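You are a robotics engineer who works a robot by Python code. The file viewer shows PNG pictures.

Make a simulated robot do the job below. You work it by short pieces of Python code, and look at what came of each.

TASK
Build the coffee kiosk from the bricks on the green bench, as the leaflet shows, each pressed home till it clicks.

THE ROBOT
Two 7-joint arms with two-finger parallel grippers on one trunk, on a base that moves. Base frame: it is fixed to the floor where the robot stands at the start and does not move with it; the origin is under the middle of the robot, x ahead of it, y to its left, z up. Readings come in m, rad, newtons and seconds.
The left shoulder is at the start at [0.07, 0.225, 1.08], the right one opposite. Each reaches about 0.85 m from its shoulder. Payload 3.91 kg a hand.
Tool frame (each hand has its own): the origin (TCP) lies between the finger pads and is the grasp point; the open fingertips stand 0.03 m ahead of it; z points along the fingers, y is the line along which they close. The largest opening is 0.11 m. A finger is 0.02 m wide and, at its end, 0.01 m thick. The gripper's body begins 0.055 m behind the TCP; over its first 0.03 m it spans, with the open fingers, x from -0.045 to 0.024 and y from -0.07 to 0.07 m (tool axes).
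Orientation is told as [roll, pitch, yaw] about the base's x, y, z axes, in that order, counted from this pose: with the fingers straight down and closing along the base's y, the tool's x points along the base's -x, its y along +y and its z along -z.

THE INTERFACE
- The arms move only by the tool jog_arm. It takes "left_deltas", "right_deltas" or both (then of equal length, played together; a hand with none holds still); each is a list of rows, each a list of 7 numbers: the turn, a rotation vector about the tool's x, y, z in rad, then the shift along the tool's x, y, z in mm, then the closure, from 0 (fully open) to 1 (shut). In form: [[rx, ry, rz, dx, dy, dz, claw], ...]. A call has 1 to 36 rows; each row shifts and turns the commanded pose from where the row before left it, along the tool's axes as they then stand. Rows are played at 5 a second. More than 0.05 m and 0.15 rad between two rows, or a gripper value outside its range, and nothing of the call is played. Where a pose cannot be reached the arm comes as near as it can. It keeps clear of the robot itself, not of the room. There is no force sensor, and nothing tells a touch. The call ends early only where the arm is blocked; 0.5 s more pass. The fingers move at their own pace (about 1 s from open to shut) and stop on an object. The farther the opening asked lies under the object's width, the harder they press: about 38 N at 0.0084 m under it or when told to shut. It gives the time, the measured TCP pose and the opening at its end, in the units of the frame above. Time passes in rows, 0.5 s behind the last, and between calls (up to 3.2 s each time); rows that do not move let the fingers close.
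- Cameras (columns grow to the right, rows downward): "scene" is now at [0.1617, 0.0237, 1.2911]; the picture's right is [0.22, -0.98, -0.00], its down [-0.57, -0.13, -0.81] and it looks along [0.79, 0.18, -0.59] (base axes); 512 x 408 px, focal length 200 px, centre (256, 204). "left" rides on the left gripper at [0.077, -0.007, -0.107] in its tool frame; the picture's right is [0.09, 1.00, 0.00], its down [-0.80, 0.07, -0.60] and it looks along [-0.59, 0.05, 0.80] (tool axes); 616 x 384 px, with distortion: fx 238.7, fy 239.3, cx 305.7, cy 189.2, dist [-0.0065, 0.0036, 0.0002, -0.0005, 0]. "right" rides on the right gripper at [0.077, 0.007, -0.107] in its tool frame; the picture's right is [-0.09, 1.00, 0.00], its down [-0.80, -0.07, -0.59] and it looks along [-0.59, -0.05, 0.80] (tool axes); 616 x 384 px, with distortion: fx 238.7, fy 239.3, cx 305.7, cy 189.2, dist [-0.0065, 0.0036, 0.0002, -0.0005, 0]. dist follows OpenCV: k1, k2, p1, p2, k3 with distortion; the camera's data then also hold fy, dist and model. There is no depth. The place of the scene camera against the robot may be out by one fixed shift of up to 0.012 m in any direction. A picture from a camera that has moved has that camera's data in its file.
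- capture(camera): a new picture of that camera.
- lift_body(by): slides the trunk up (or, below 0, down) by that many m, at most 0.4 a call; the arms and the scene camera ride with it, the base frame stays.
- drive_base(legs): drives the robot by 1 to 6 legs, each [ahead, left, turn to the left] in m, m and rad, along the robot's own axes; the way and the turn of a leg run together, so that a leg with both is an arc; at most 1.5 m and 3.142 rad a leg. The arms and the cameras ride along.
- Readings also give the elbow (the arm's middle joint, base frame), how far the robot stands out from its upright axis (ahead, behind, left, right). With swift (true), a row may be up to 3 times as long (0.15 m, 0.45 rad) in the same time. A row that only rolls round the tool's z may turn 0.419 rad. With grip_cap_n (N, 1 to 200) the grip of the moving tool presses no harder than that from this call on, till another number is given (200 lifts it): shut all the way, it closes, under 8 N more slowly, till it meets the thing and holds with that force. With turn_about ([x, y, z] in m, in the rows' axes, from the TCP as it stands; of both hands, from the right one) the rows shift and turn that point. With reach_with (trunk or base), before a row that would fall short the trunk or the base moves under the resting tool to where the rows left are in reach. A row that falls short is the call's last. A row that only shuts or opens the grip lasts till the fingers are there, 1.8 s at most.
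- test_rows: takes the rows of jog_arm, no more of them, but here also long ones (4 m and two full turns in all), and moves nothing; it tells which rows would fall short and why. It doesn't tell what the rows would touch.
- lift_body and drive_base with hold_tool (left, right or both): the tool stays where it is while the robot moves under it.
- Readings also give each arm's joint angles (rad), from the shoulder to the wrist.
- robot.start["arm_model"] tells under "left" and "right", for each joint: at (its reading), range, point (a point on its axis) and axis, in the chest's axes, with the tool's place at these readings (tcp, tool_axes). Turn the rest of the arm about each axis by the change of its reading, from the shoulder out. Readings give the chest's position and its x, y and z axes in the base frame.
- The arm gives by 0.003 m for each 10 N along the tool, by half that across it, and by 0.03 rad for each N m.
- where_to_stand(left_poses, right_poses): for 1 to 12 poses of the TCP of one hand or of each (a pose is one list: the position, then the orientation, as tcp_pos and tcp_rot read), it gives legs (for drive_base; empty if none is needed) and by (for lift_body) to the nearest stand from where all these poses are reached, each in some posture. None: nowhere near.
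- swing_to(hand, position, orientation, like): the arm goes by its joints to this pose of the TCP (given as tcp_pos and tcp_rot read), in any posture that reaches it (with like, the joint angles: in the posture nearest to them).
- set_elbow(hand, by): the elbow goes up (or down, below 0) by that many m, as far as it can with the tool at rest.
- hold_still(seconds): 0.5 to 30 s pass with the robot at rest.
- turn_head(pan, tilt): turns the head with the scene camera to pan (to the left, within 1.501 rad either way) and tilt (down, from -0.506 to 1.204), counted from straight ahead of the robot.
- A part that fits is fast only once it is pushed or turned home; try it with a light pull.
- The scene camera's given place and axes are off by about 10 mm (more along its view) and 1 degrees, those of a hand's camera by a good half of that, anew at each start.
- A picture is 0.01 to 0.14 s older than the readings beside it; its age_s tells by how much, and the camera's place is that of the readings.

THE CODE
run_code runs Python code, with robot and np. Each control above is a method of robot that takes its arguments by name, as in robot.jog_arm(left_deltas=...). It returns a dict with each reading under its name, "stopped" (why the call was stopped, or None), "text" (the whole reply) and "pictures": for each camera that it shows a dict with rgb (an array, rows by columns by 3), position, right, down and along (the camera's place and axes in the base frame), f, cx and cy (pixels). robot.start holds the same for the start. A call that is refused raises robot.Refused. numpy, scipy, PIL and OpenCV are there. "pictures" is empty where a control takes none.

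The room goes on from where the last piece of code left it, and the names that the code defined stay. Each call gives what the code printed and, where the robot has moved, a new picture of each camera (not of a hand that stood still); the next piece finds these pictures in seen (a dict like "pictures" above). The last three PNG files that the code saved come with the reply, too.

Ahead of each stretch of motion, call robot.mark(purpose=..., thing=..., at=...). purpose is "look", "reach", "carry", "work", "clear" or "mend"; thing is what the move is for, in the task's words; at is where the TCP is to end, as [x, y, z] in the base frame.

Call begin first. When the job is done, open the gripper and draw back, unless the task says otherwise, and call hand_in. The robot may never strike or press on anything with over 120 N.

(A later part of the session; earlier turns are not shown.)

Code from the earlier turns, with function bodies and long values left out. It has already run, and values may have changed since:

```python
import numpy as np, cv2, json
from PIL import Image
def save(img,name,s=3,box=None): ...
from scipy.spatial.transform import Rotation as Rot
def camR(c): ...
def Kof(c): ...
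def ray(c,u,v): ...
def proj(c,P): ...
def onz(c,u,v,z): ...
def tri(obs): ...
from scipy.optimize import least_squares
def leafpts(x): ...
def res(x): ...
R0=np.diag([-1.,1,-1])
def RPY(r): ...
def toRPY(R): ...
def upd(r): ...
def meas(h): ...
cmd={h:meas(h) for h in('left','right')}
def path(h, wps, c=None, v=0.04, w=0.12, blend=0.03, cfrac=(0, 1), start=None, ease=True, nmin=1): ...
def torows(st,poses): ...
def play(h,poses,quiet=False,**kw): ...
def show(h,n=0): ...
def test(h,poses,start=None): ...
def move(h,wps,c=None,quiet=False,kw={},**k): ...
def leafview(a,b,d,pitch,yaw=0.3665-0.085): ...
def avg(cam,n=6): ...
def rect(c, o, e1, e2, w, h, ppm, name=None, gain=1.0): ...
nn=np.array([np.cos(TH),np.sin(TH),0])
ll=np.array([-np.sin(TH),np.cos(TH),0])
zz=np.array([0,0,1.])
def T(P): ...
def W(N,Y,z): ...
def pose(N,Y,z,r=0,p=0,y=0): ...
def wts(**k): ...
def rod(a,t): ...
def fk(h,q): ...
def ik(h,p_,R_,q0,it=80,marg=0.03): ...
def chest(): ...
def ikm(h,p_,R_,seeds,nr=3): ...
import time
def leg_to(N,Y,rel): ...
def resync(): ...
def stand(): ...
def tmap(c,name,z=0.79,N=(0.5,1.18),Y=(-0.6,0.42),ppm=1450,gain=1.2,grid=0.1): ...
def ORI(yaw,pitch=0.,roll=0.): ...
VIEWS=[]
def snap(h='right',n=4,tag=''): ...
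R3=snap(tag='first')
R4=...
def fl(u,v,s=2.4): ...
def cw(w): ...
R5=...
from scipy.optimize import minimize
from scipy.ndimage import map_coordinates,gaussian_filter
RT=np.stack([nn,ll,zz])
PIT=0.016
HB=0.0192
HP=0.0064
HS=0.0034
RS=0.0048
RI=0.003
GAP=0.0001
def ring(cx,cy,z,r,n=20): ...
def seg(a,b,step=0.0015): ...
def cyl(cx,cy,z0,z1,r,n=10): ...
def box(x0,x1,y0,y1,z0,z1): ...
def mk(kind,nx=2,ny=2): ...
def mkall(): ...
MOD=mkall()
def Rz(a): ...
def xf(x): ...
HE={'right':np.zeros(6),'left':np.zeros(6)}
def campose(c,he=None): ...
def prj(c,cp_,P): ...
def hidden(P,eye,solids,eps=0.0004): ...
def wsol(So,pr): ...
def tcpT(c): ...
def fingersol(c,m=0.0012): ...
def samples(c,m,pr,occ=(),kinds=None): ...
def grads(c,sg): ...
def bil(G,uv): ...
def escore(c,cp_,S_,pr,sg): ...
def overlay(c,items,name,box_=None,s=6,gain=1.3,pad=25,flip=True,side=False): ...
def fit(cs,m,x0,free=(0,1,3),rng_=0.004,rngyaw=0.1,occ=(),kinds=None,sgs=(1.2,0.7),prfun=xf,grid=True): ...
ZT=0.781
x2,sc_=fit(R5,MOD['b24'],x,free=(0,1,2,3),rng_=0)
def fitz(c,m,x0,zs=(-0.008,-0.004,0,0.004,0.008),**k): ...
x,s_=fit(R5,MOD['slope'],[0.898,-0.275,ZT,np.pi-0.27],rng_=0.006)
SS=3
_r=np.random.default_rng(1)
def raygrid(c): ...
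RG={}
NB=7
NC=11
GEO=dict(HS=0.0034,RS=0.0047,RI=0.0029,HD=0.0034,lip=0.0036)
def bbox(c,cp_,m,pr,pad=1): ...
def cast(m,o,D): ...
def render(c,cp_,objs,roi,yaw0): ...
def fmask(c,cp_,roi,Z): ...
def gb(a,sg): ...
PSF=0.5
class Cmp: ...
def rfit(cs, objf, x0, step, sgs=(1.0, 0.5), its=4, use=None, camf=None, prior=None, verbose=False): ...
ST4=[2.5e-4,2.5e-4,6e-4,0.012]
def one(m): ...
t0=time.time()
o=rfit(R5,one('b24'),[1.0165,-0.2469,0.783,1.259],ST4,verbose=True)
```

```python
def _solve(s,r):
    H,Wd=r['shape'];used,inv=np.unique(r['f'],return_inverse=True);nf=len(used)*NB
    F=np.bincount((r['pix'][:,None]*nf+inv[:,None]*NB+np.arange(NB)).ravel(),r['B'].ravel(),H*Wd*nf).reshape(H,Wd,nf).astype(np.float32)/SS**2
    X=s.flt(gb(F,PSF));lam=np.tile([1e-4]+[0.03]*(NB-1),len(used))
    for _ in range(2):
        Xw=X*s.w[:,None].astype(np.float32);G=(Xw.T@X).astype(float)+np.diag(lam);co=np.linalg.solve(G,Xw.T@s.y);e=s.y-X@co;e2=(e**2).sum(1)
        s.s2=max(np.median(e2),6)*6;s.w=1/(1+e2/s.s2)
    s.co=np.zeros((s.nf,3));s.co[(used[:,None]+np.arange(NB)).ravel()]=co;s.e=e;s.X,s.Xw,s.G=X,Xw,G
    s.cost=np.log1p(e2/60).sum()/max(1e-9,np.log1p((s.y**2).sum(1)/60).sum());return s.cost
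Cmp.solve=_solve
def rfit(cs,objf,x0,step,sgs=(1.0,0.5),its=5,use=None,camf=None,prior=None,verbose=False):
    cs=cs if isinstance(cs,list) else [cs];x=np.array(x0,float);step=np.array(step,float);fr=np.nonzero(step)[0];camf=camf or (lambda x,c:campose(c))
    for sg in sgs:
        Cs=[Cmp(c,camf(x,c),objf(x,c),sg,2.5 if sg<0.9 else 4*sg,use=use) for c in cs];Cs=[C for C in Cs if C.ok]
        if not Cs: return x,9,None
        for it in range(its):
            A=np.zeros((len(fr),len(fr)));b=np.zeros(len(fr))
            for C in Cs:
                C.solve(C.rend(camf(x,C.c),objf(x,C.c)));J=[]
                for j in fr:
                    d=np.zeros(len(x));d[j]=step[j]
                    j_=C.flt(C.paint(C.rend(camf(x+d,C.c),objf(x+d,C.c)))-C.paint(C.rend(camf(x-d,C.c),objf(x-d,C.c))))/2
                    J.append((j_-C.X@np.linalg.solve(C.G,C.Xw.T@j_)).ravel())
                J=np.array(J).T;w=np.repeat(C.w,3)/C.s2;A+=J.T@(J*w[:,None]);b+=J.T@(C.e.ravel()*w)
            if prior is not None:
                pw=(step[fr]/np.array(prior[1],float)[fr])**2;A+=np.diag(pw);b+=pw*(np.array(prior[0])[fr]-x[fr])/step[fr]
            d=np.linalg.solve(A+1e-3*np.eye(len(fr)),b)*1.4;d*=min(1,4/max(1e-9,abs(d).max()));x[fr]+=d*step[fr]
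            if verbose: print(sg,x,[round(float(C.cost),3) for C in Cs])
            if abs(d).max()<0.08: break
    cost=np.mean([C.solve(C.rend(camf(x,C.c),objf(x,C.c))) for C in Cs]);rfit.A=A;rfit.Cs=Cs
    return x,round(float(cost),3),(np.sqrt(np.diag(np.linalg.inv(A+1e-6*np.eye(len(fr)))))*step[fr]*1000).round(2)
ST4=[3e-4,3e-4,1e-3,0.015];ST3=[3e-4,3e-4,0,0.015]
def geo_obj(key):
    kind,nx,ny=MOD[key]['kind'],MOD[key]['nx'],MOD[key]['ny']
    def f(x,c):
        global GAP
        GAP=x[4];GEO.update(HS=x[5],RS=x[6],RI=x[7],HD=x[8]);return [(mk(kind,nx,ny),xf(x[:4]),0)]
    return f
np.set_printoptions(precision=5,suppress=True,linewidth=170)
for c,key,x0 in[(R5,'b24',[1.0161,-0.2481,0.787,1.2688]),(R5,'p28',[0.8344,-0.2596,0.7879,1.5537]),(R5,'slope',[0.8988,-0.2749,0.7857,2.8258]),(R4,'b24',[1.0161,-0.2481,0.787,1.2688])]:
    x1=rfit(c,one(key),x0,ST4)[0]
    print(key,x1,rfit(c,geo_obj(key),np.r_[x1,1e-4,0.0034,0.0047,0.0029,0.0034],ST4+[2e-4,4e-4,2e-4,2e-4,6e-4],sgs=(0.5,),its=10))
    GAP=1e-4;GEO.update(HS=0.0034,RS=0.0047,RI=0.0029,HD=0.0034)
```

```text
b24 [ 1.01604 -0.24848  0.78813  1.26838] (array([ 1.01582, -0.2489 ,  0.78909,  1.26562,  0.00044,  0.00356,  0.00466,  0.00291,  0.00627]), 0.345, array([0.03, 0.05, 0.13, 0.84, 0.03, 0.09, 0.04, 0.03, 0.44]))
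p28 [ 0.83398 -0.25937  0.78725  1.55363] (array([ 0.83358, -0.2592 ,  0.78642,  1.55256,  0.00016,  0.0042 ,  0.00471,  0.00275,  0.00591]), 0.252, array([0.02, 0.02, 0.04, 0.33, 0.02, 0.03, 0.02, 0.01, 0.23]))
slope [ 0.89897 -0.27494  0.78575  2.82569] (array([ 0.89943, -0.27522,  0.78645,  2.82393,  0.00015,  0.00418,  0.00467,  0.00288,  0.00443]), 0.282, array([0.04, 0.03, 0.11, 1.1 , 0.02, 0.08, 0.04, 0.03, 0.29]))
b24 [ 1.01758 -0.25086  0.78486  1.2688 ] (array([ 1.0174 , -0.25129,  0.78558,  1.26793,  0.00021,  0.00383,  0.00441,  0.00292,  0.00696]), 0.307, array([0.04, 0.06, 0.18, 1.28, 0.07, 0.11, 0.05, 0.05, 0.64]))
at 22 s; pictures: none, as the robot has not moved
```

```python
HS=0.0044;RS=0.0047;RI=0.0029;GAP=0.00015;GEO.update(HS=HS,RS=RS,RI=RI,HD=0.006);MOD=mkall()
ZT=0.785
PARTS=dict(base=('base',[0.648,-0.256,0.02]),brown1=('b24',[0.610,0.008,1.50]),brown2=('b24',[1.016,-0.2485,1.268]),white1=('b22',[0.744,-0.222,-0.16]),blue1=('b22',[0.758,-0.364,-0.38]),
 green=('p28',[0.833,-0.26,1.553]),cup1=('cup',[0.834,-0.405,0]),rs1=('slope',[0.899,-0.275,2.826]),ws1=('slope',[0.894,-0.454,1.42]),orange=('p28',[1.014,-0.441,0.03]),
 ks=('slope',[1.011,-0.34,0.2]),lid1=('lid',[1.09,-0.347,0]),lid2=('lid',[1.072,-0.494,0]),ws2=('slope',[1.09,-0.253,-2.3]),g24=('b24',[1.047,-0.11,0.6]),
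 white2=('b22',[1.035,-0.023,0.2]),r22=('b22',[1.005,0.05,-0.15]),k22=('b22',[0.942,-0.014,0.4]))
POS={k:np.array([v[1][0],v[1][1],ZT,v[1][2]]) for k,v in PARTS.items()};KIND={k:v[0] for k,v in PARTS.items()}
OBS={}
def locate(c,k,rng_=0.005,rngyaw=0.1,free_z=False,store=True,x0=None):
    m=MOD[KIND[k]];rd=KIND[k] in('cup','lid');x=np.array(POS[k] if x0 is None else x0,float)
    if rng_>0: x,_=fit(c,m,x,free=(0,1) if rd else (0,1,3),rng_=rng_,rngyaw=rngyaw,sgs=(1.0,))
    st=list(ST4 if free_z else ST3)
    if rd: st[3]=0
    x,cost,sd=rfit(c,one(KIND[k]),x,st)
    if store and cost<9:
        P=np.array([[a,b,m['h']+HS] for a,b in m['st']]+([[-0.015,0.012,0.003],[-0.015,-0.012,0.003]] if KIND[k]=='slope' else []));pr=xf(x);Pw=P@pr[1].T+pr[0];cp_=campose(c);uv=prj(c,cp_,Pw)
        v=(uv[:,0]>0)&(uv[:,0]<616)&(uv[:,1]>0)&~hidden(Pw,cp_[0],fingersol(c))
        if v.any(): OBS[(c['id'],k)]=(P[v],uv[v],cost)
    return x,cost
def sheet(items,name,cell=300,cols=5):
    ims=[]
    for c,k,x in items:
        cp_=campose(c);b=bbox(c,cp_,MOD[KIND[k]],xf(x),4);b=[max(0,b[0]),max(0,b[1]),min(616,b[2]),min(384,b[3])]
        s_=cell/max(b[2]-b[0],b[3]-b[1]);im=overlay(c,[(MOD[KIND[k]],xf(x))],None,b,s_)[:cell,:cell];o=np.zeros((cell,cell,3),np.uint8);o[:im.shape[0],:im.shape[1]]=im
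        cv2.putText(o,'%d %s'%(c['id'],k),(3,14),0,0.5,(255,255,255),1);ims.append(o)
    while len(ims)%cols: ims.append(np.zeros((cell,cell,3),np.uint8))
    Image.fromarray(np.concatenate([np.concatenate(ims[i:i+cols],1) for i in range(0,len(ims),cols)],0)).save(name)
t0=time.time();it1=[];it2=[]
for c,ks,it in[(R3,['base','brown1','brown2','white1','blue1','green','cup1','rs1','ws1','orange','ks','lid2','ws2','g24','white2'],it1),(R4,['brown2','ws2','g24','white2','r22','k22','green'],it2),(R5,['brown2','green','rs1','ks','lid1','ws2'],it2)]:
    for k in ks:
        x,cost=locate(c,k,0.004,0.15 if KIND[k] in('b22','slope') else 0.05,free_z=KIND[k] in('base','p28','b24'));print(c['id'],k,x,cost);it.append((c,k,x))
print(time.time()-t0);sheet(it1,'a.png');sheet(it2,'b.png')
```

```text
0 base [ 0.64859 -0.25593  0.78582  0.02088] 0.465
0 brown1 [0.61204 0.00788 0.78494 1.46223] 0.204
0 brown2 [ 1.01443 -0.24992  0.78543  1.26437] 0.112
0 white1 [ 0.7439  -0.22312  0.785   -0.22565] 0.201
0 blue1 [ 0.75719 -0.36272  0.785   -0.4028 ] 0.279
0 green [ 0.83235 -0.26097  0.78729  1.55311] 0.316
0 cup1 [ 0.83191 -0.40305  0.785    0.     ] 0.145
0 rs1 [ 0.8991  -0.27694  0.785    2.82364] 0.184
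0 ws1 [ 0.89216 -0.45529  0.785    1.4437 ] 0.245
0 orange [ 1.01453 -0.44037  0.78524  0.03928] 0.296
0 ks [ 1.00827 -0.33954  0.785    0.28973] 0.196
0 lid2 [ 1.07252 -0.49476  0.785    0.     ] 0.084
0 ws2 [ 1.08985 -0.25141  0.785   -2.22991] 0.188
0 g24 [ 1.04403 -0.11216  0.78238  0.65333] 0.27
0 white2 [ 1.03137 -0.02595  0.785    0.22958] 0.288
1 brown2 [ 1.01726 -0.25147  0.78569  1.26811] 0.324
1 ws2 [ 1.09142 -0.25301  0.785   -2.25752] 0.304
1 g24 [ 1.04429 -0.11476  0.78532  0.6516 ] 0.239
1 white2 [ 1.03454 -0.02696  0.785    0.2217 ] 0.32
1 r22 [ 1.00557  0.04458  0.785   -0.23182] 0.18
1 k22 [ 0.94226 -0.01982  0.785    0.41642] 0.181
1 green [ 0.83636 -0.26268  0.78606  1.55567] 0.19
2 brown2 [ 1.01601 -0.24839  0.78747  1.26766] 0.364
2 green [ 0.83363 -0.25921  0.78643  1.5526 ] 0.263
2 rs1 [ 0.8988  -0.2748   0.785    2.82174] 0.29
2 ks [ 1.00904 -0.33796  0.785    0.2878 ] 0.286
2 lid1 [ 1.08964 -0.34676  0.785    0.     ] 0.167
2 ws2 [ 1.09122 -0.24989  0.785   -2.26103] 0.421
59.88498067855835
at 22 s; pictures: a.png, b.png
```

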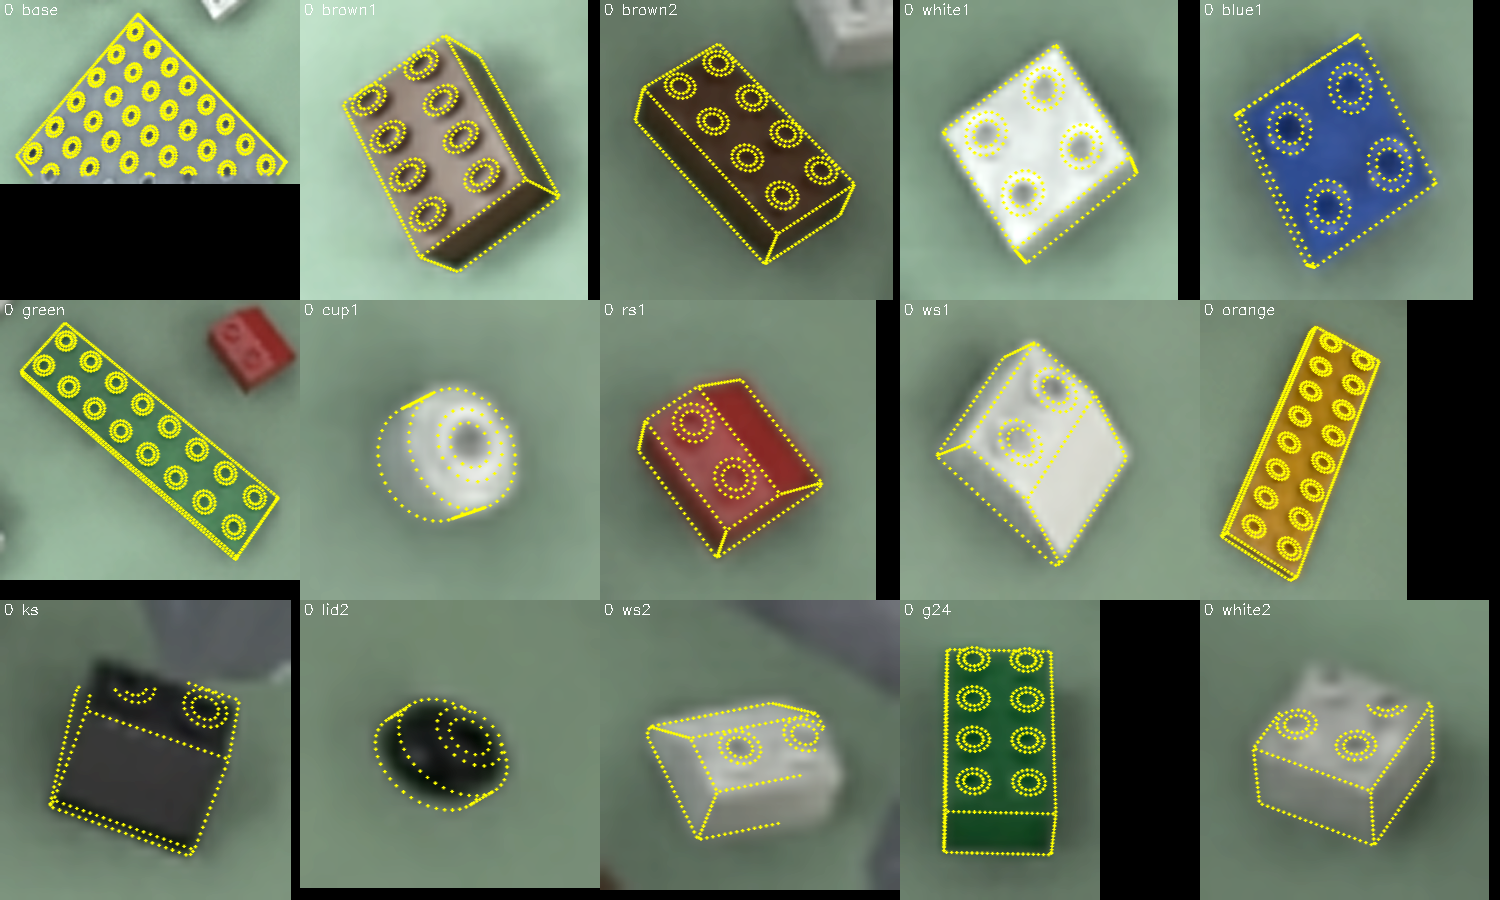

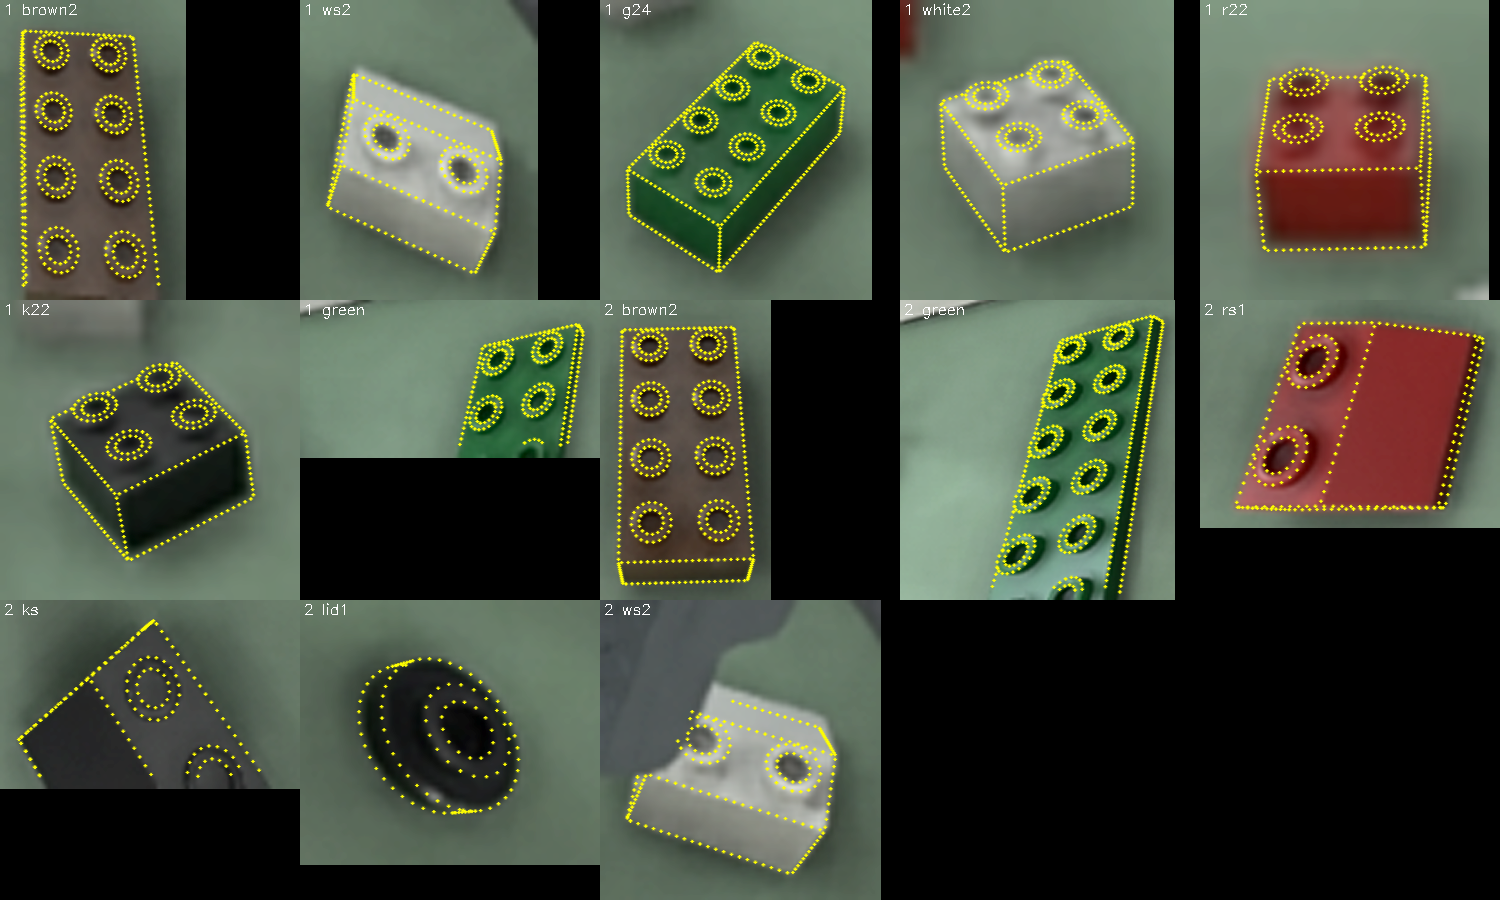

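```python
GRIP=[]  # (view id, part-in-tool constraints) added later
def BA(hands=('right',),sp=3e-4,sr=0.001,extra=None,verbose=True,only=None):
    global ZT
    keys=[k for k in OBS if VIEWS[k[0]]['h'] in hands and (only is None or only(k))];ks=sorted({k for _,k in keys});vs=sorted({i for i,_ in keys});nh=6*len(hands)
    x0=np.r_[np.concatenate([HE[h] for h in hands]),ZT,np.concatenate([POS[k][[0,1,3]] for k in ks]),np.zeros(6*len(vs))]
    def unpack(x): return {h:x[6*i:6*i+6] for i,h in enumerate(hands)},x[nh],{k:x[nh+1+3*i:nh+4+3*i] for i,k in enumerate(ks)},{v:x[nh+1+3*len(ks)+6*i:][:6] for i,v in enumerate(vs)}
    def res(x,det=False):
        he,zt,ps,dv=unpack(x);r=[];D={}
        for (i,k) in keys:
            P,uv,cost=OBS[(i,k)];c=VIEWS[i];pr=xf([ps[k][0],ps[k][1],zt,ps[k][2]]);e=prj(c,campose(c,he[c['h']]+dv[i]),P@pr[1].T+pr[0])-uv;D[(i,k)]=e
            r.append(e.ravel()/(0.15*max(1,len(P)/3)**0.5))
        for h in hands: r.append(he[h]/np.r_[[0.004]*3,[0.008]*3])
        for v in vs: r.append(dv[v]/np.r_[[sp]*3,[sr]*3])
        r.append([(ps[k][2]-POS[k][3])/0.3 for k in ks])
        if extra: r.append(extra(he,zt))
        return D if det else np.concatenate(r)
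    s_=least_squares(res,x0,x_scale=1e-3,loss='soft_l1',f_scale=2.);he,zt,ps,dv=unpack(s_.x);sd=np.sqrt(np.diag(np.linalg.inv(s_.jac.T@s_.jac)))
    for h in hands: HE[h]=he[h].copy()
    ZT=float(zt)
    for k in POS: POS[k][2]=ZT
    for k in ks: POS[k][[0,1,3]]=ps[k]
    if verbose:
        print('HE',{h:(he[h]*1000).round(1) for h in hands},'sd',(sd[:nh+1]*1000).round(1),'ZT',round(ZT,4));D=res(s_.x,True)
        print('rms px',np.sqrt(np.mean(np.concatenate([e.ravel() for e in D.values()])**2)).round(3),{k:float(abs(e).max().round(1)) for k,e in D.items() if abs(e).max()>0.5})
        for v in vs: print(' view',v,(dv[v]*1000).round(1))
BA()
def fingerpic(c,name,s=9,box_=(170,120,450,215)):
    cp_=campose(c);tp,tR=tcpT(c);w=c['w']/2;im=cv2.resize(c['rgb'][box_[1]:box_[3],box_[0]:box_[2]],None,fx=s,fy=s,interpolation=cv2.INTER_CUBIC);im=(255*(im/255.)**0.6).astype(np.uint8)
    for s_ in(-1,1):
        for a,b in[((-.01,w,.03),(.01,w,.03)),((.01,w,.03),(.01,w+.01,.03)),((.01,w,.03),(.01,w,0)),((-.01,w,.03),(-.01,w,0))]:
            P=seg(a,b,0.002)[0];P=np.r_[P,[a],[b]]*[1,s_,1]
            for u,v in prj(c,cp_,P@tR.T+tp): cv2.circle(im,(int((u-box_[0]+.5)*s),int((v-box_[1]+.5)*s)),2,(255,255,0),-1)
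    Image.fromarray(im).save(name)
fingerpic(R5,'a.png',9,(215,125,385,205));fingerpic(R4,'b.png',6,(180,125,435,205))
```

```text
HE {'right': array([ 1. , -1.5,  7.6, -0. ,  2.5, -0.7])} sd [2.  1.6 1.5 1.5 2.6 3.3 1.9] ZT 0.7793
rms px 0.091 {}
 view 0 [ 0.1  0.1 -0.3 -1.8  0.3  0.3]
 view 1 [ 0.3  0.2 -0.1  1.1  0.8  0.7]
 view 2 [-0.5 -0.4  0.4  0.4 -1.2 -1.1]
at 22 s; pictures: a.png, b.png
```

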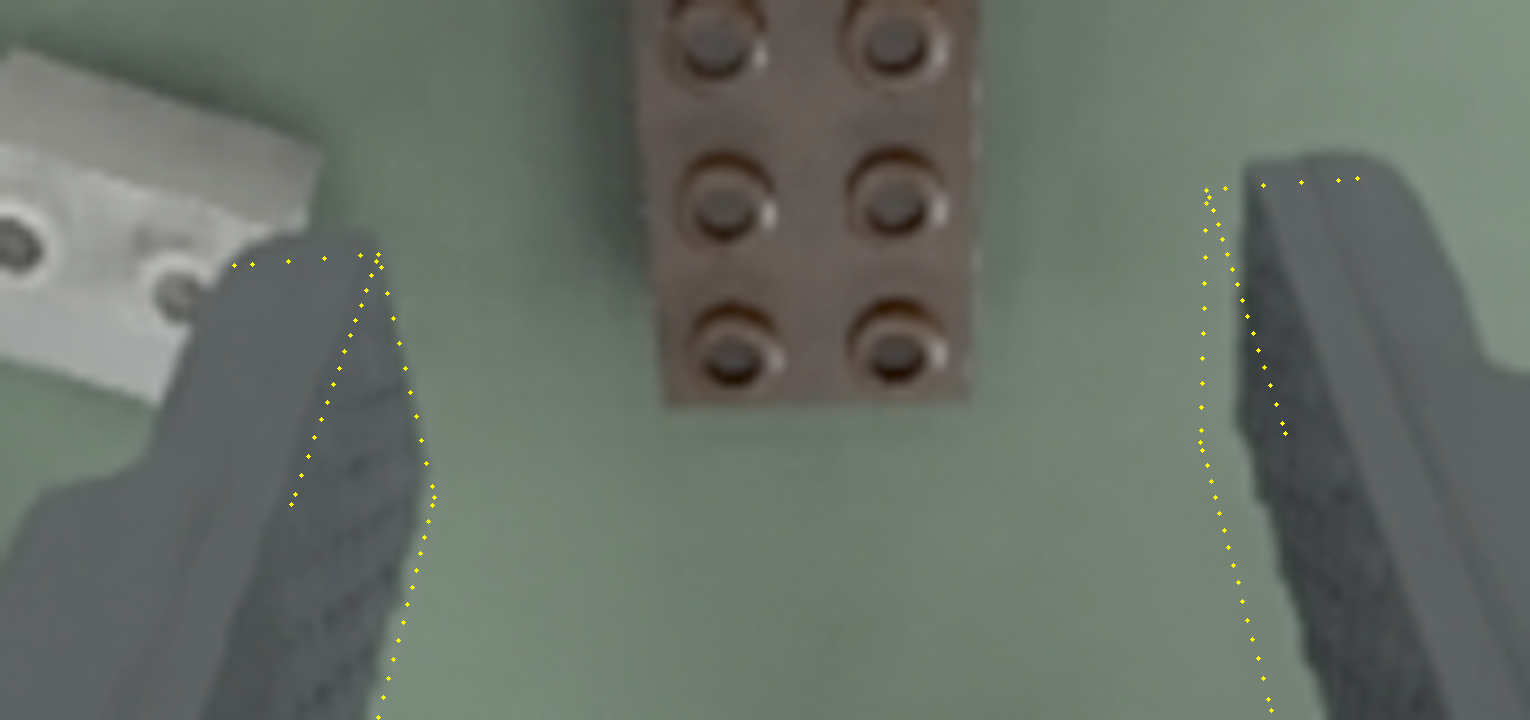

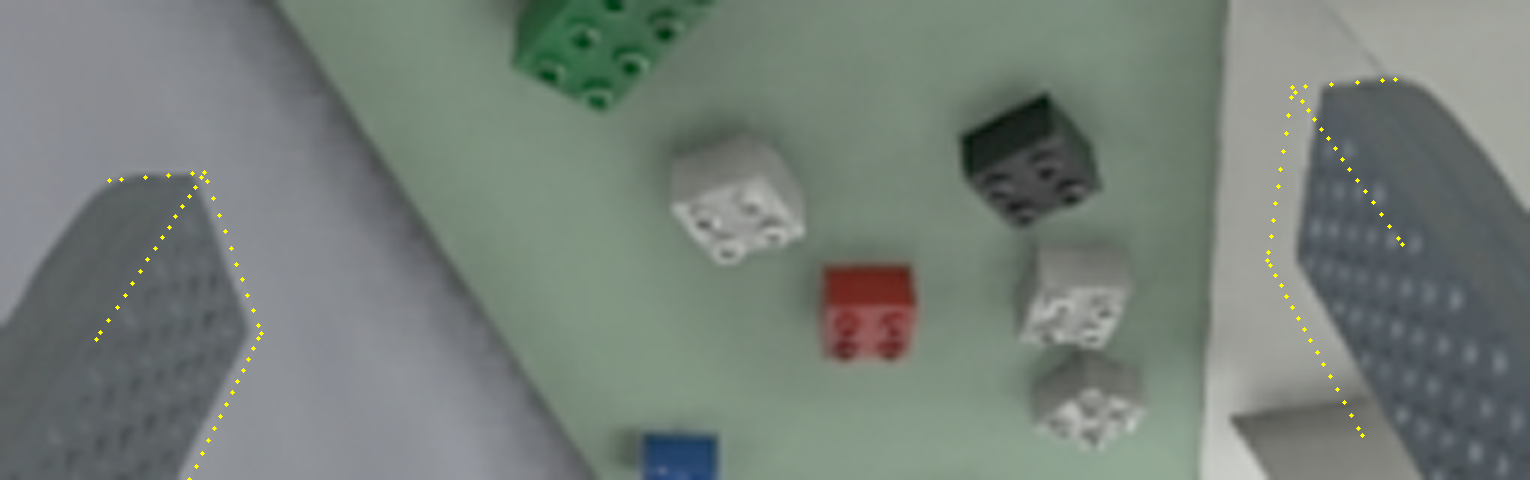

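```python
NOM={}
def setnom(h,cs):
    NOM[h]=(np.mean([c['tR'].T@(c['raw'][0]-c['tp']) for c in cs],0),Rot.from_matrix([c['tR'].T@c['raw'][1] for c in cs]).mean().as_matrix())
st_=dict(robot.start['pictures']['right']);st_['tp'],st_['tR']=np.array(robot.start['right_tcp_pos']),RPY(robot.start['right_tcp_rot']);st_['raw']=(st_['position'],camR(st_))
setnom('right',VIEWS+[st_]);print(NOM)
def orth(R): u,_,v=np.linalg.svd(R);return u@v
for c in VIEWS: c['raw']=(c['raw'][0],orth(c['raw'][1]))
def tcpB(c):
    R=c['raw'][1]@NOM[c['h']][1].T;return c['raw'][0]-R@NOM[c['h']][0],R
def tcpT(c): p_,R=tcpB(c);return RT@p_,RT@R
FO={'right':[(0.056,[(255.6,150.3),(352.8,142.5),(262.6,177.3),(351.8,171.7)]),(0.1101,[(212.3,153.5),(400,139.2),(221.2,179.5),(395.8,167.8)])]}
def camtool(h,he): p_,R_=NOM[h];return p_+R_@he[:3],R_@Rot.from_rotvec(he[3:]).as_matrix()
def fres(he,h):
    r=[]
    for w,uv in FO.get(h,[]):
        w=w/2+0.0011;r.append(prj(R5,camtool(h,he[h]),np.array([[.01,-w,.03],[.01,w,.03],[-.01,-w,.03],[-.01,w,.03]]))-np.array(uv))
    return np.concatenate(r)
def extra(he,zt): return np.concatenate([fres(he,h).ravel()/0.8 for h in he if h in FO])
BA(extra=extra);print(fres(HE,'right').round(1).ravel());print(POS['brown2'],POS['base'])
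x,cost=locate(R5,'brown2',0,store=False);print(x,cost)
tp,tR=tcpT(R5);print(tp,toRPY(tR))
```

```text
{'right': (array([ 0.07854,  0.00653, -0.1081 ]), array([[-0.08767, -0.80153, -0.59149],
       [ 0.99615, -0.06981, -0.05305],
       [ 0.00123, -0.59386,  0.80457]]))}
HE {'right': array([ 0. , -1. ,  9.6, -0. ,  4.6, -3.3])} sd [0.3 0.3 0.6 1.6 1.6 2.  0.6] ZT 0.7782
rms px 0.09 {}
 view 0 [ 0.2  0.1 -0.3 -1.9  0.6  0.3]
 view 1 [ 0.3 -0.  -0.1  2.2  0.7  0.8]
 view 2 [-0.6 -0.2  0.4  0.  -1.3 -1.2]
[ 0.4 -0.4  0.4  0.1 -0.3  0.2  0.3 -0.5 -0.1 -0.3 -0.5 -0.1  0.5  0.9 -1.   0.5]
[ 1.01776 -0.24369  0.77817  1.27347] [ 0.65171 -0.25176  0.77817  0.02644]
[ 1.01695 -0.24326  0.77817  1.27247] 0.365
[ 1.01281 -0.2521   0.88476] [0.00062 0.0005  1.32729]
at 22 s; pictures: none, as the robot has not moved
```

```python
def TO(yaw,pitch=0.,roll=0.): return RPY([roll,pitch,yaw])   # tool orientation in the table frame
CUR={}
def look(h,n=3,tag=''):
    c=snap(h,n,tag);c['raw']=(c['raw'][0],orth(c['raw'][1]));CUR[h]=c;c['cmd']=cmd[h];return c
CUR['right']=R5;R5['cmd']=cmd['right']
def tocmd(h,p_,R_):
    # command that should bring the tool to table-frame pose, using the last seen offset
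    c=CUR[h];pb,Rb=tcpB(c);cp0,cR0=c['cmd']
    return RT.T@np.array(p_,float)+(cp0-pb),orth((cR0@Rb.T)@RT.T@R_)
def plan(h,wps,c=None,**k): return path(h,[tocmd(h,*w_) for w_ in wps],c,**k)
def grip(ps,c): return ps+[(ps[-1][0],ps[-1][1],c)]
def mark(purpose,thing,p_): robot.mark(purpose=purpose,thing=thing,at=[round(float(a),4) for a in RT.T@np.array(p_,float)])
def state(h):
    c=CUR[h];tp,tR=tcpT(c);print('  tool(T)',tp,toRPY(tR).round(4),'cam-read mm',((tcpB(c)[0]-c['tp'])*1000).round(1),'cmd-tool mm',((RT@(c['cmd'][0]-tcpB(c)[0]))*1000).round(1),'mrad',(RT@Rot.from_matrix(c['cmd'][1]@tcpB(c)[1].T).as_rotvec()*1000).round(0),'w',c['w'])
def intool(c,x):
    tp,tR=tcpT(c);p_,R_=xf(x);return tR.T@(p_-tp),tR.T@R_
g=np.array([x[0],x[1],ZT+0.037]);Rg=TO(x[3])
ps=plan('right',[(g+[0,0,0.035],Rg),(g,Rg)],v=0.022,blend=0.012)
mark('reach','brown 2x4 brick',g)
r=play('right',grip(ps,1.0));c=look('right',tag='grip brown2');state('right');print(g)
x1,cost,sd=rfit(c,one('b24'),x,ST4);print(x1,cost,sd);hp=intool(c,x1);print(hp[0]*1000,Rot.from_matrix(hp[1]@R0).as_rotvec())
overlay(c,[(MOD['b24'],xf(x1))],'a.png',side=True);
```

```text
right t=24.1 rows 6 pos [1.033  0.1409 0.8287] rot [ 0.005 -0.006  1.643] err mm [-6.7  0.1 13.3] mrad [5. 6. 1.] w 0.0244
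  tool(T) [ 1.01446 -0.23611  0.82813] [ 0.0062 -0.0059  1.2769] cam-read mm [-1.3  2.2 -0.6] cmd-tool mm [  6.7  -5.1 -12.7] mrad [-7. -5. -2.] w 0.0244
[ 1.01695 -0.24326  0.81517]
[ 1.01383 -0.24224  0.78183  1.32574] 0.856 [0.08 0.13 0.28 2.96]
[ 6.32496 -1.45567 46.25249] [ 0.00606  0.0061  -0.04885]
at 24 s; pictures: scene, right, left, a.png
```

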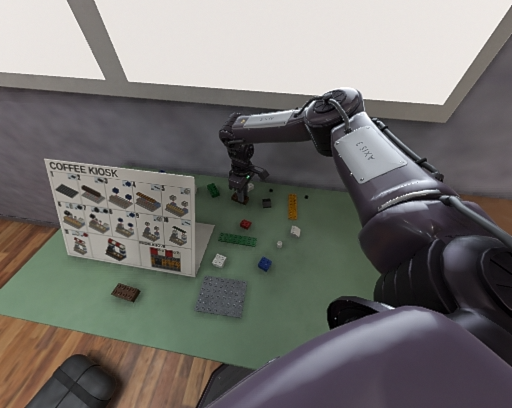

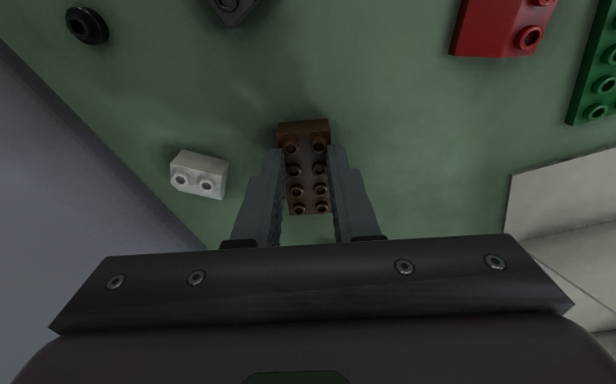

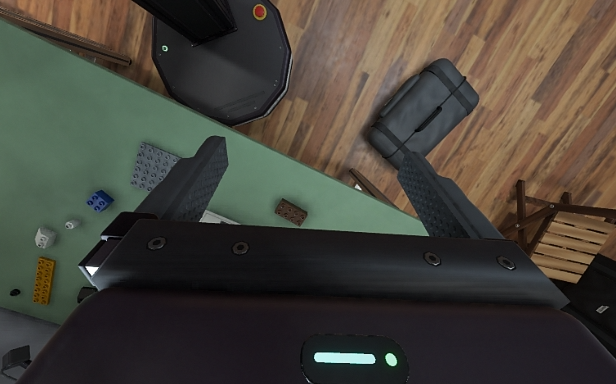

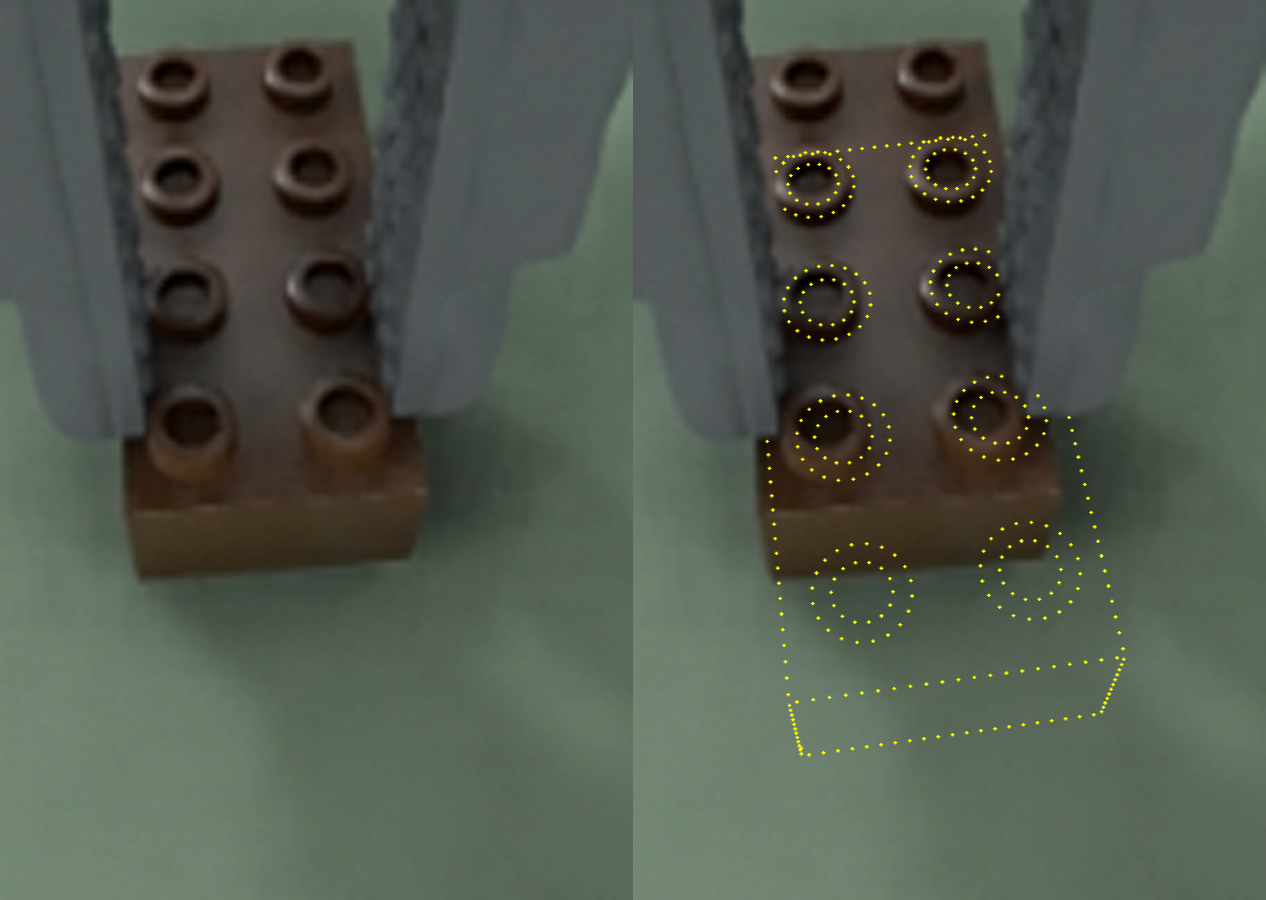

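```python
print(r['text'])
print(np.round(torows(R5['cmd'],grip(ps,1.0)),3))
for k in['ws2','rs1','lid1','green']:
    print(k,POS[k],locate(c,k,0.016,0.0,free_z=True,store=False))
print(locate(c,'brown2',0.003,0.05,free_z=True,store=False,x0=POS['brown2']+[0.0047,0.0153,0,0]))
overlay(c,[(MOD[KIND[k]],xf(POS[k])) for k in['ws2','rs1','lid1','green','brown2']],'a.png',[0,0,616,260],2.4);
```

```text
time: 24.1
left_tcp_pos: [0.4399, 0.1314, 1.1456]
left_tcp_rot: [0.0, 0.327, 0.736]
left_gripper_width: 0.1101
left_joint angles: [2.819, 0.456, -2.403, 2.053, -1.407, 1.131, 2.197]
left_elbow: [0.2402, 0.0415, 1.4542]
right_tcp_pos: [1.033, 0.1409, 0.8287]
right_tcp_rot: [0.005, -0.006, 1.643]
right_gripper_width: 0.0244
right_joint angles: [1.627, 0.588, -2.154, 0.995, -1.112, 0.339, 1.538]
right_elbow: [0.9631, -0.1215, 1.2006]
right joints allow a turn about the tool's z of: [1.745, -4.712]
trunk travel left (down, up): [-0.695, 0.245]
robot x, y, heading: [0.4818, -0.2609, 1.133]
stands out: [0.646, 0.265, 0.424, 0.451]
chest position: [0.4788, -0.2596, 1.1968]
chest axes: [[0.4197, 0.9076, -0.0001], [-0.9076, 0.4197, -0.0021], [-0.0019, 0.001, 1.0]]
head pan, tilt: [-0.602, 0.85]
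[[ 0.    -0.     0.016 -2.698 -0.54   9.753  0.491]
 [ 0.    -0.     0.03  -5.113 -0.935 19.548  0.491]
 [ 0.    -0.     0.008 -1.774 -0.261 20.018  0.491]
 [ 0.     0.     0.     0.008  0.008 14.186  0.491]
 [ 0.     0.     0.     0.003  0.004  6.08   0.491]
 [ 0.     0.     0.     0.     0.     0.     1.   ]]
ws2 [ 1.0919  -0.24542  0.77817 -2.25053] (array([ 1.09096, -0.24387,  0.7794 , -2.2575 ]), 0.341)
rs1 [ 0.90158 -0.27135  0.77817  2.82713] (array([ 0.90139, -0.26945,  0.77892,  2.82712]), 0.355)
lid1 [ 1.09094 -0.34154  0.77817 -0.     ] (array([ 1.09137, -0.33999,  0.77742, -0.     ]), 0.289)
green [ 0.83578 -0.25576  0.77817  1.55827] (array([ 0.83336, -0.25213,  0.77668,  1.55574]), 0.191)
(array([ 1.01814, -0.2236 ,  0.77864,  1.27662]), 0.402)
at 24 s; pictures: a.png
```

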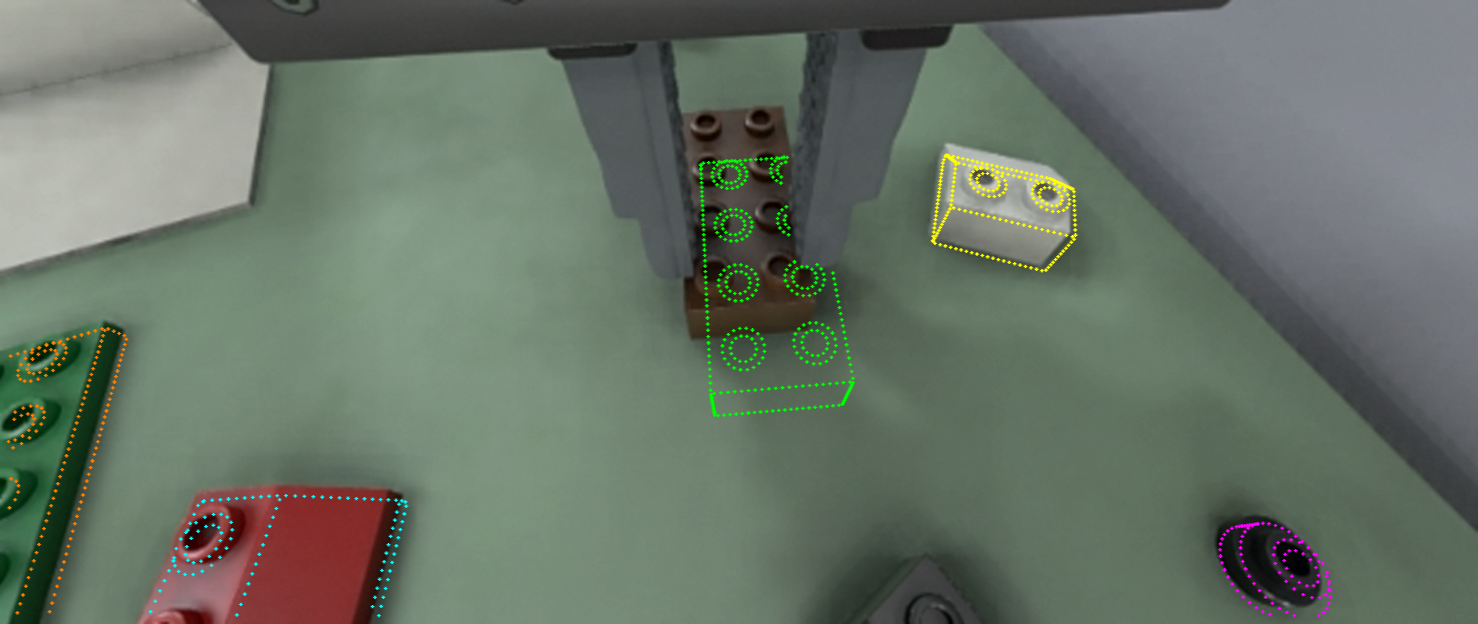

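```python
def rel(h,d,R_=None): return (cmd[h][0]+RT.T@np.array(d,float),cmd[h][1] if R_ is None else R_)
def torows(st,poses):
    p_,R_=st;rows=[]
    for pp,RR,cc in poses:
        rows.append([round(float(x),6)+0.0 for x in np.r_[Rot.from_matrix(R_.T@RR).as_rotvec(),R_.T@(pp-p_)*1000,cc]]);p_,R_=pp,RR
    return rows
mark('mend','brown 2x4 brick',[1.017,-0.237,0.829])
a=rel('right',[-0.002,0.003,0.007]);b=rel('right',[-0.003,0.005,0.0135])
r=play('right',[(*a,1.0),(*b,1.0),(*b,cw(0.056))]);print(r['text']);c=look('right',tag='reopen');state('right')
x1,cost=locate(c,'brown2',0.008,0.05,free_z=True,store=False,x0=[1.018,-0.226,ZT,1.276]);print(x1,cost);hp=intool(c,x1);print(hp[0]*1000,Rot.from_matrix(hp[1]@R0).as_rotvec())
overlay(c,[(MOD['b24'],xf(x1))],'a.png',side=True);
```

```text
right t=25.2 rows 3 pos [1.0328 0.1431 0.8297] rot [-0.008  0.     1.636] err mm [-2.4 -1.3  0.8] mrad [-0. -7. -6.] w 0.0566
time: 25.2
left_tcp_pos: [0.4428, 0.131, 1.1467]
left_tcp_rot: [0.002, 0.329, 0.736]
left_gripper_width: 0.1101
left_joint angles: [2.827, 0.461, -2.398, 2.061, -1.41, 1.134, 2.201]
left_elbow: [0.239, 0.0384, 1.4536]
right_tcp_pos: [1.0328, 0.1431, 0.8297]
right_tcp_rot: [-0.008, 0.0, 1.636]
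right_gripper_width: 0.0566
right_joint angles: [1.641, 0.597, -2.145, 1.033, -1.124, 0.307, 1.564]
right_elbow: [0.9642, -0.1236, 1.204]
right joints allow a turn about the tool's z of: [1.745, -4.712]
trunk travel left (down, up): [-0.695, 0.245]
robot x, y, heading: [0.482, -0.2609, 1.133]
stands out: [0.647, 0.265, 0.422, 0.456]
chest position: [0.4848, -0.2562, 1.1976]
chest axes: [[0.42, 0.9075, -0.0041], [-0.9075, 0.42, 0.0005], [0.0022, 0.0035, 1.0]]
head pan, tilt: [-0.602, 0.85]
  tool(T) [ 1.01426 -0.23681  0.82994] [-0.004  -0.0014  1.2678] cam-read mm [-1.  -0.7  0.2] cmd-tool mm [ 3.9  0.6 -1. ] mrad [0. 4. 7.] w 0.0566
[ 1.0191  -0.22433  0.77926  1.26981] 0.342
[-13.27548  -0.6952   50.70747] [-0.00403  0.00144 -0.00204]
at 25 s; pictures: scene, right, left, a.png
```

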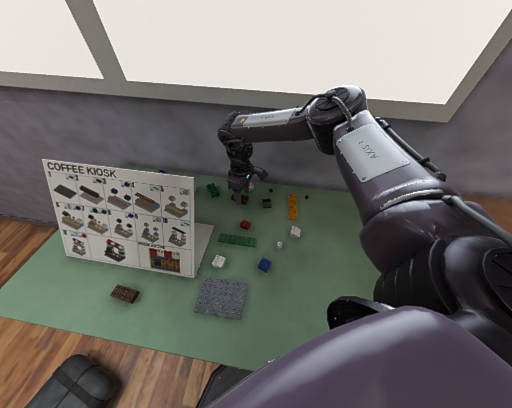

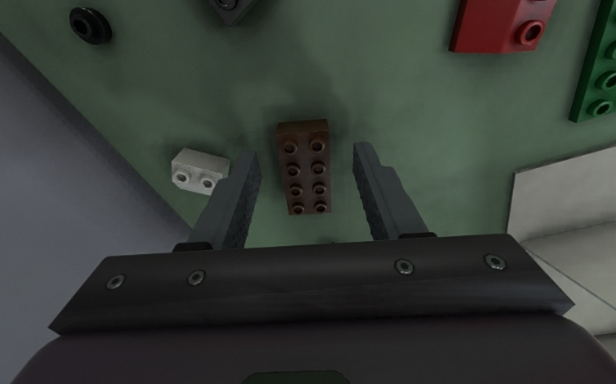

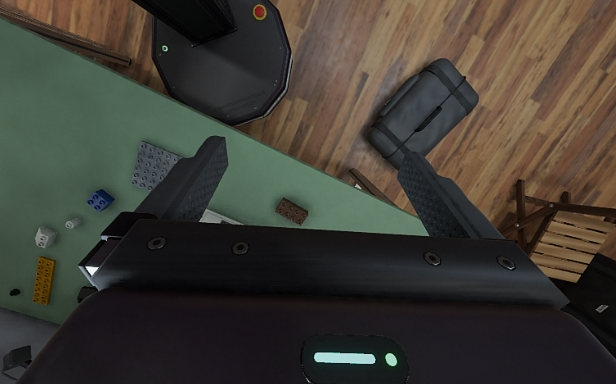

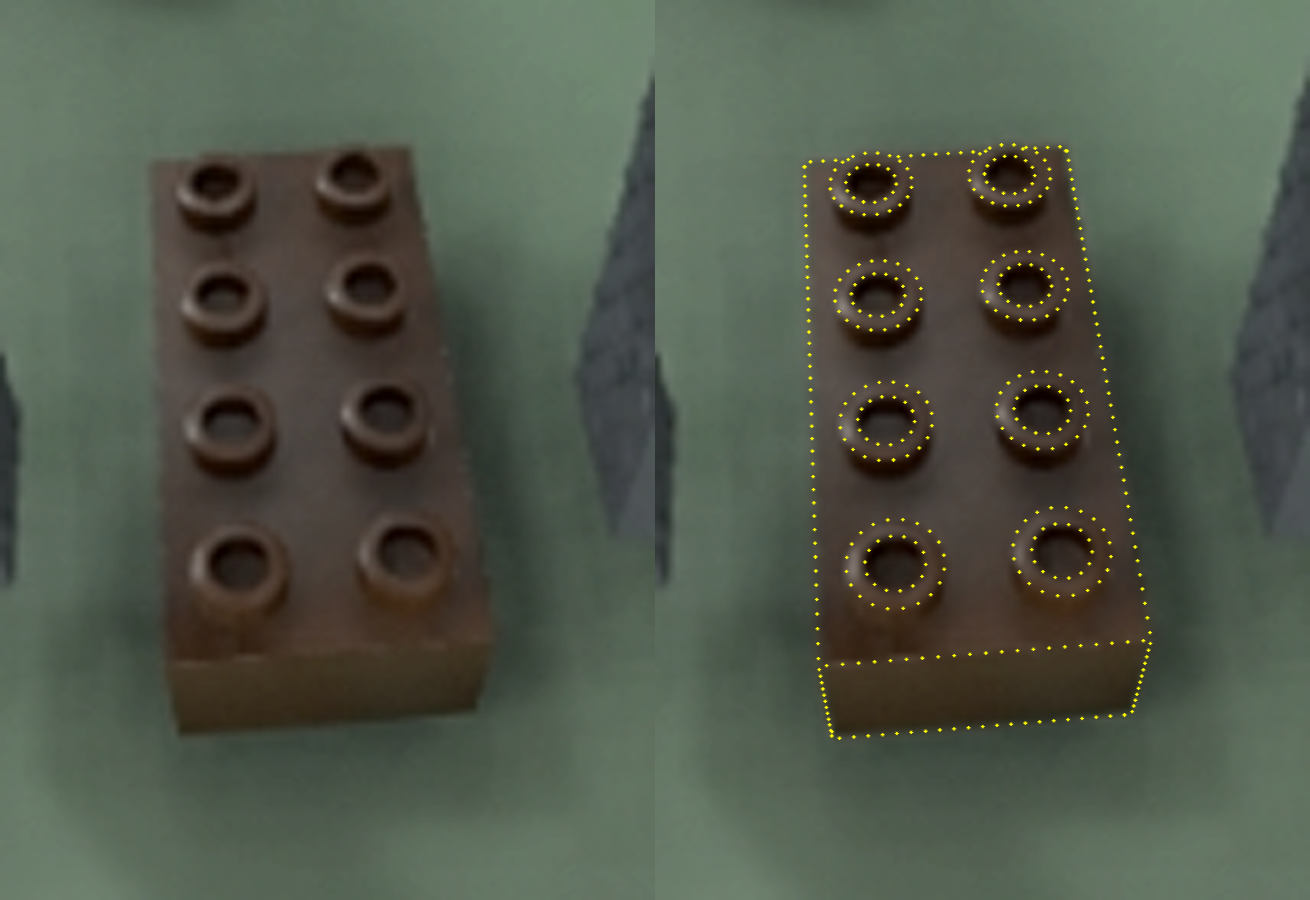

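```python
g=np.array([x1[0],x1[1],ZT+0.0375]);Rg=TO(x1[3]);xb=x1.copy()
ps=plan('right',[(g,Rg)],v=0.009)
mark('mend','brown 2x4 brick',g)
r=play('right',ps);c=look('right',tag='down');state('right');print(g)
x1,cost=locate(c,'brown2',0.004,0.05,free_z=True,store=False,x0=xb);print(x1,cost);hp=intool(c,x1);print(hp[0]*1000,Rot.from_matrix(hp[1]@R0).as_rotvec())
overlay(c,[(MOD['b24'],xf(x1))],'a.png',side=True);
```

```text
right t=26.4 rows 4 pos [1.0333 0.1567 0.8154] rot [-0.005  0.003  1.644] err mm [-1.9 -1.   0.7] mrad [-1. -9.  0.] w 0.0566
  tool(T) [ 1.0194  -0.22372  0.81416] [-0.0049  0.001   1.278 ] cam-read mm [-1.4 -0.3 -1.2] cmd-tool mm [3.6 0.  0.5] mrad [ 2.  8. -1.] w 0.0566
[ 1.0191  -0.22433  0.81567]
[ 1.01863 -0.22398  0.779    1.27201] 0.384
[ 0.43908  0.83293 35.15612] [-0.00494 -0.00096  0.00603]
at 26 s; pictures: scene, right, a.png
```

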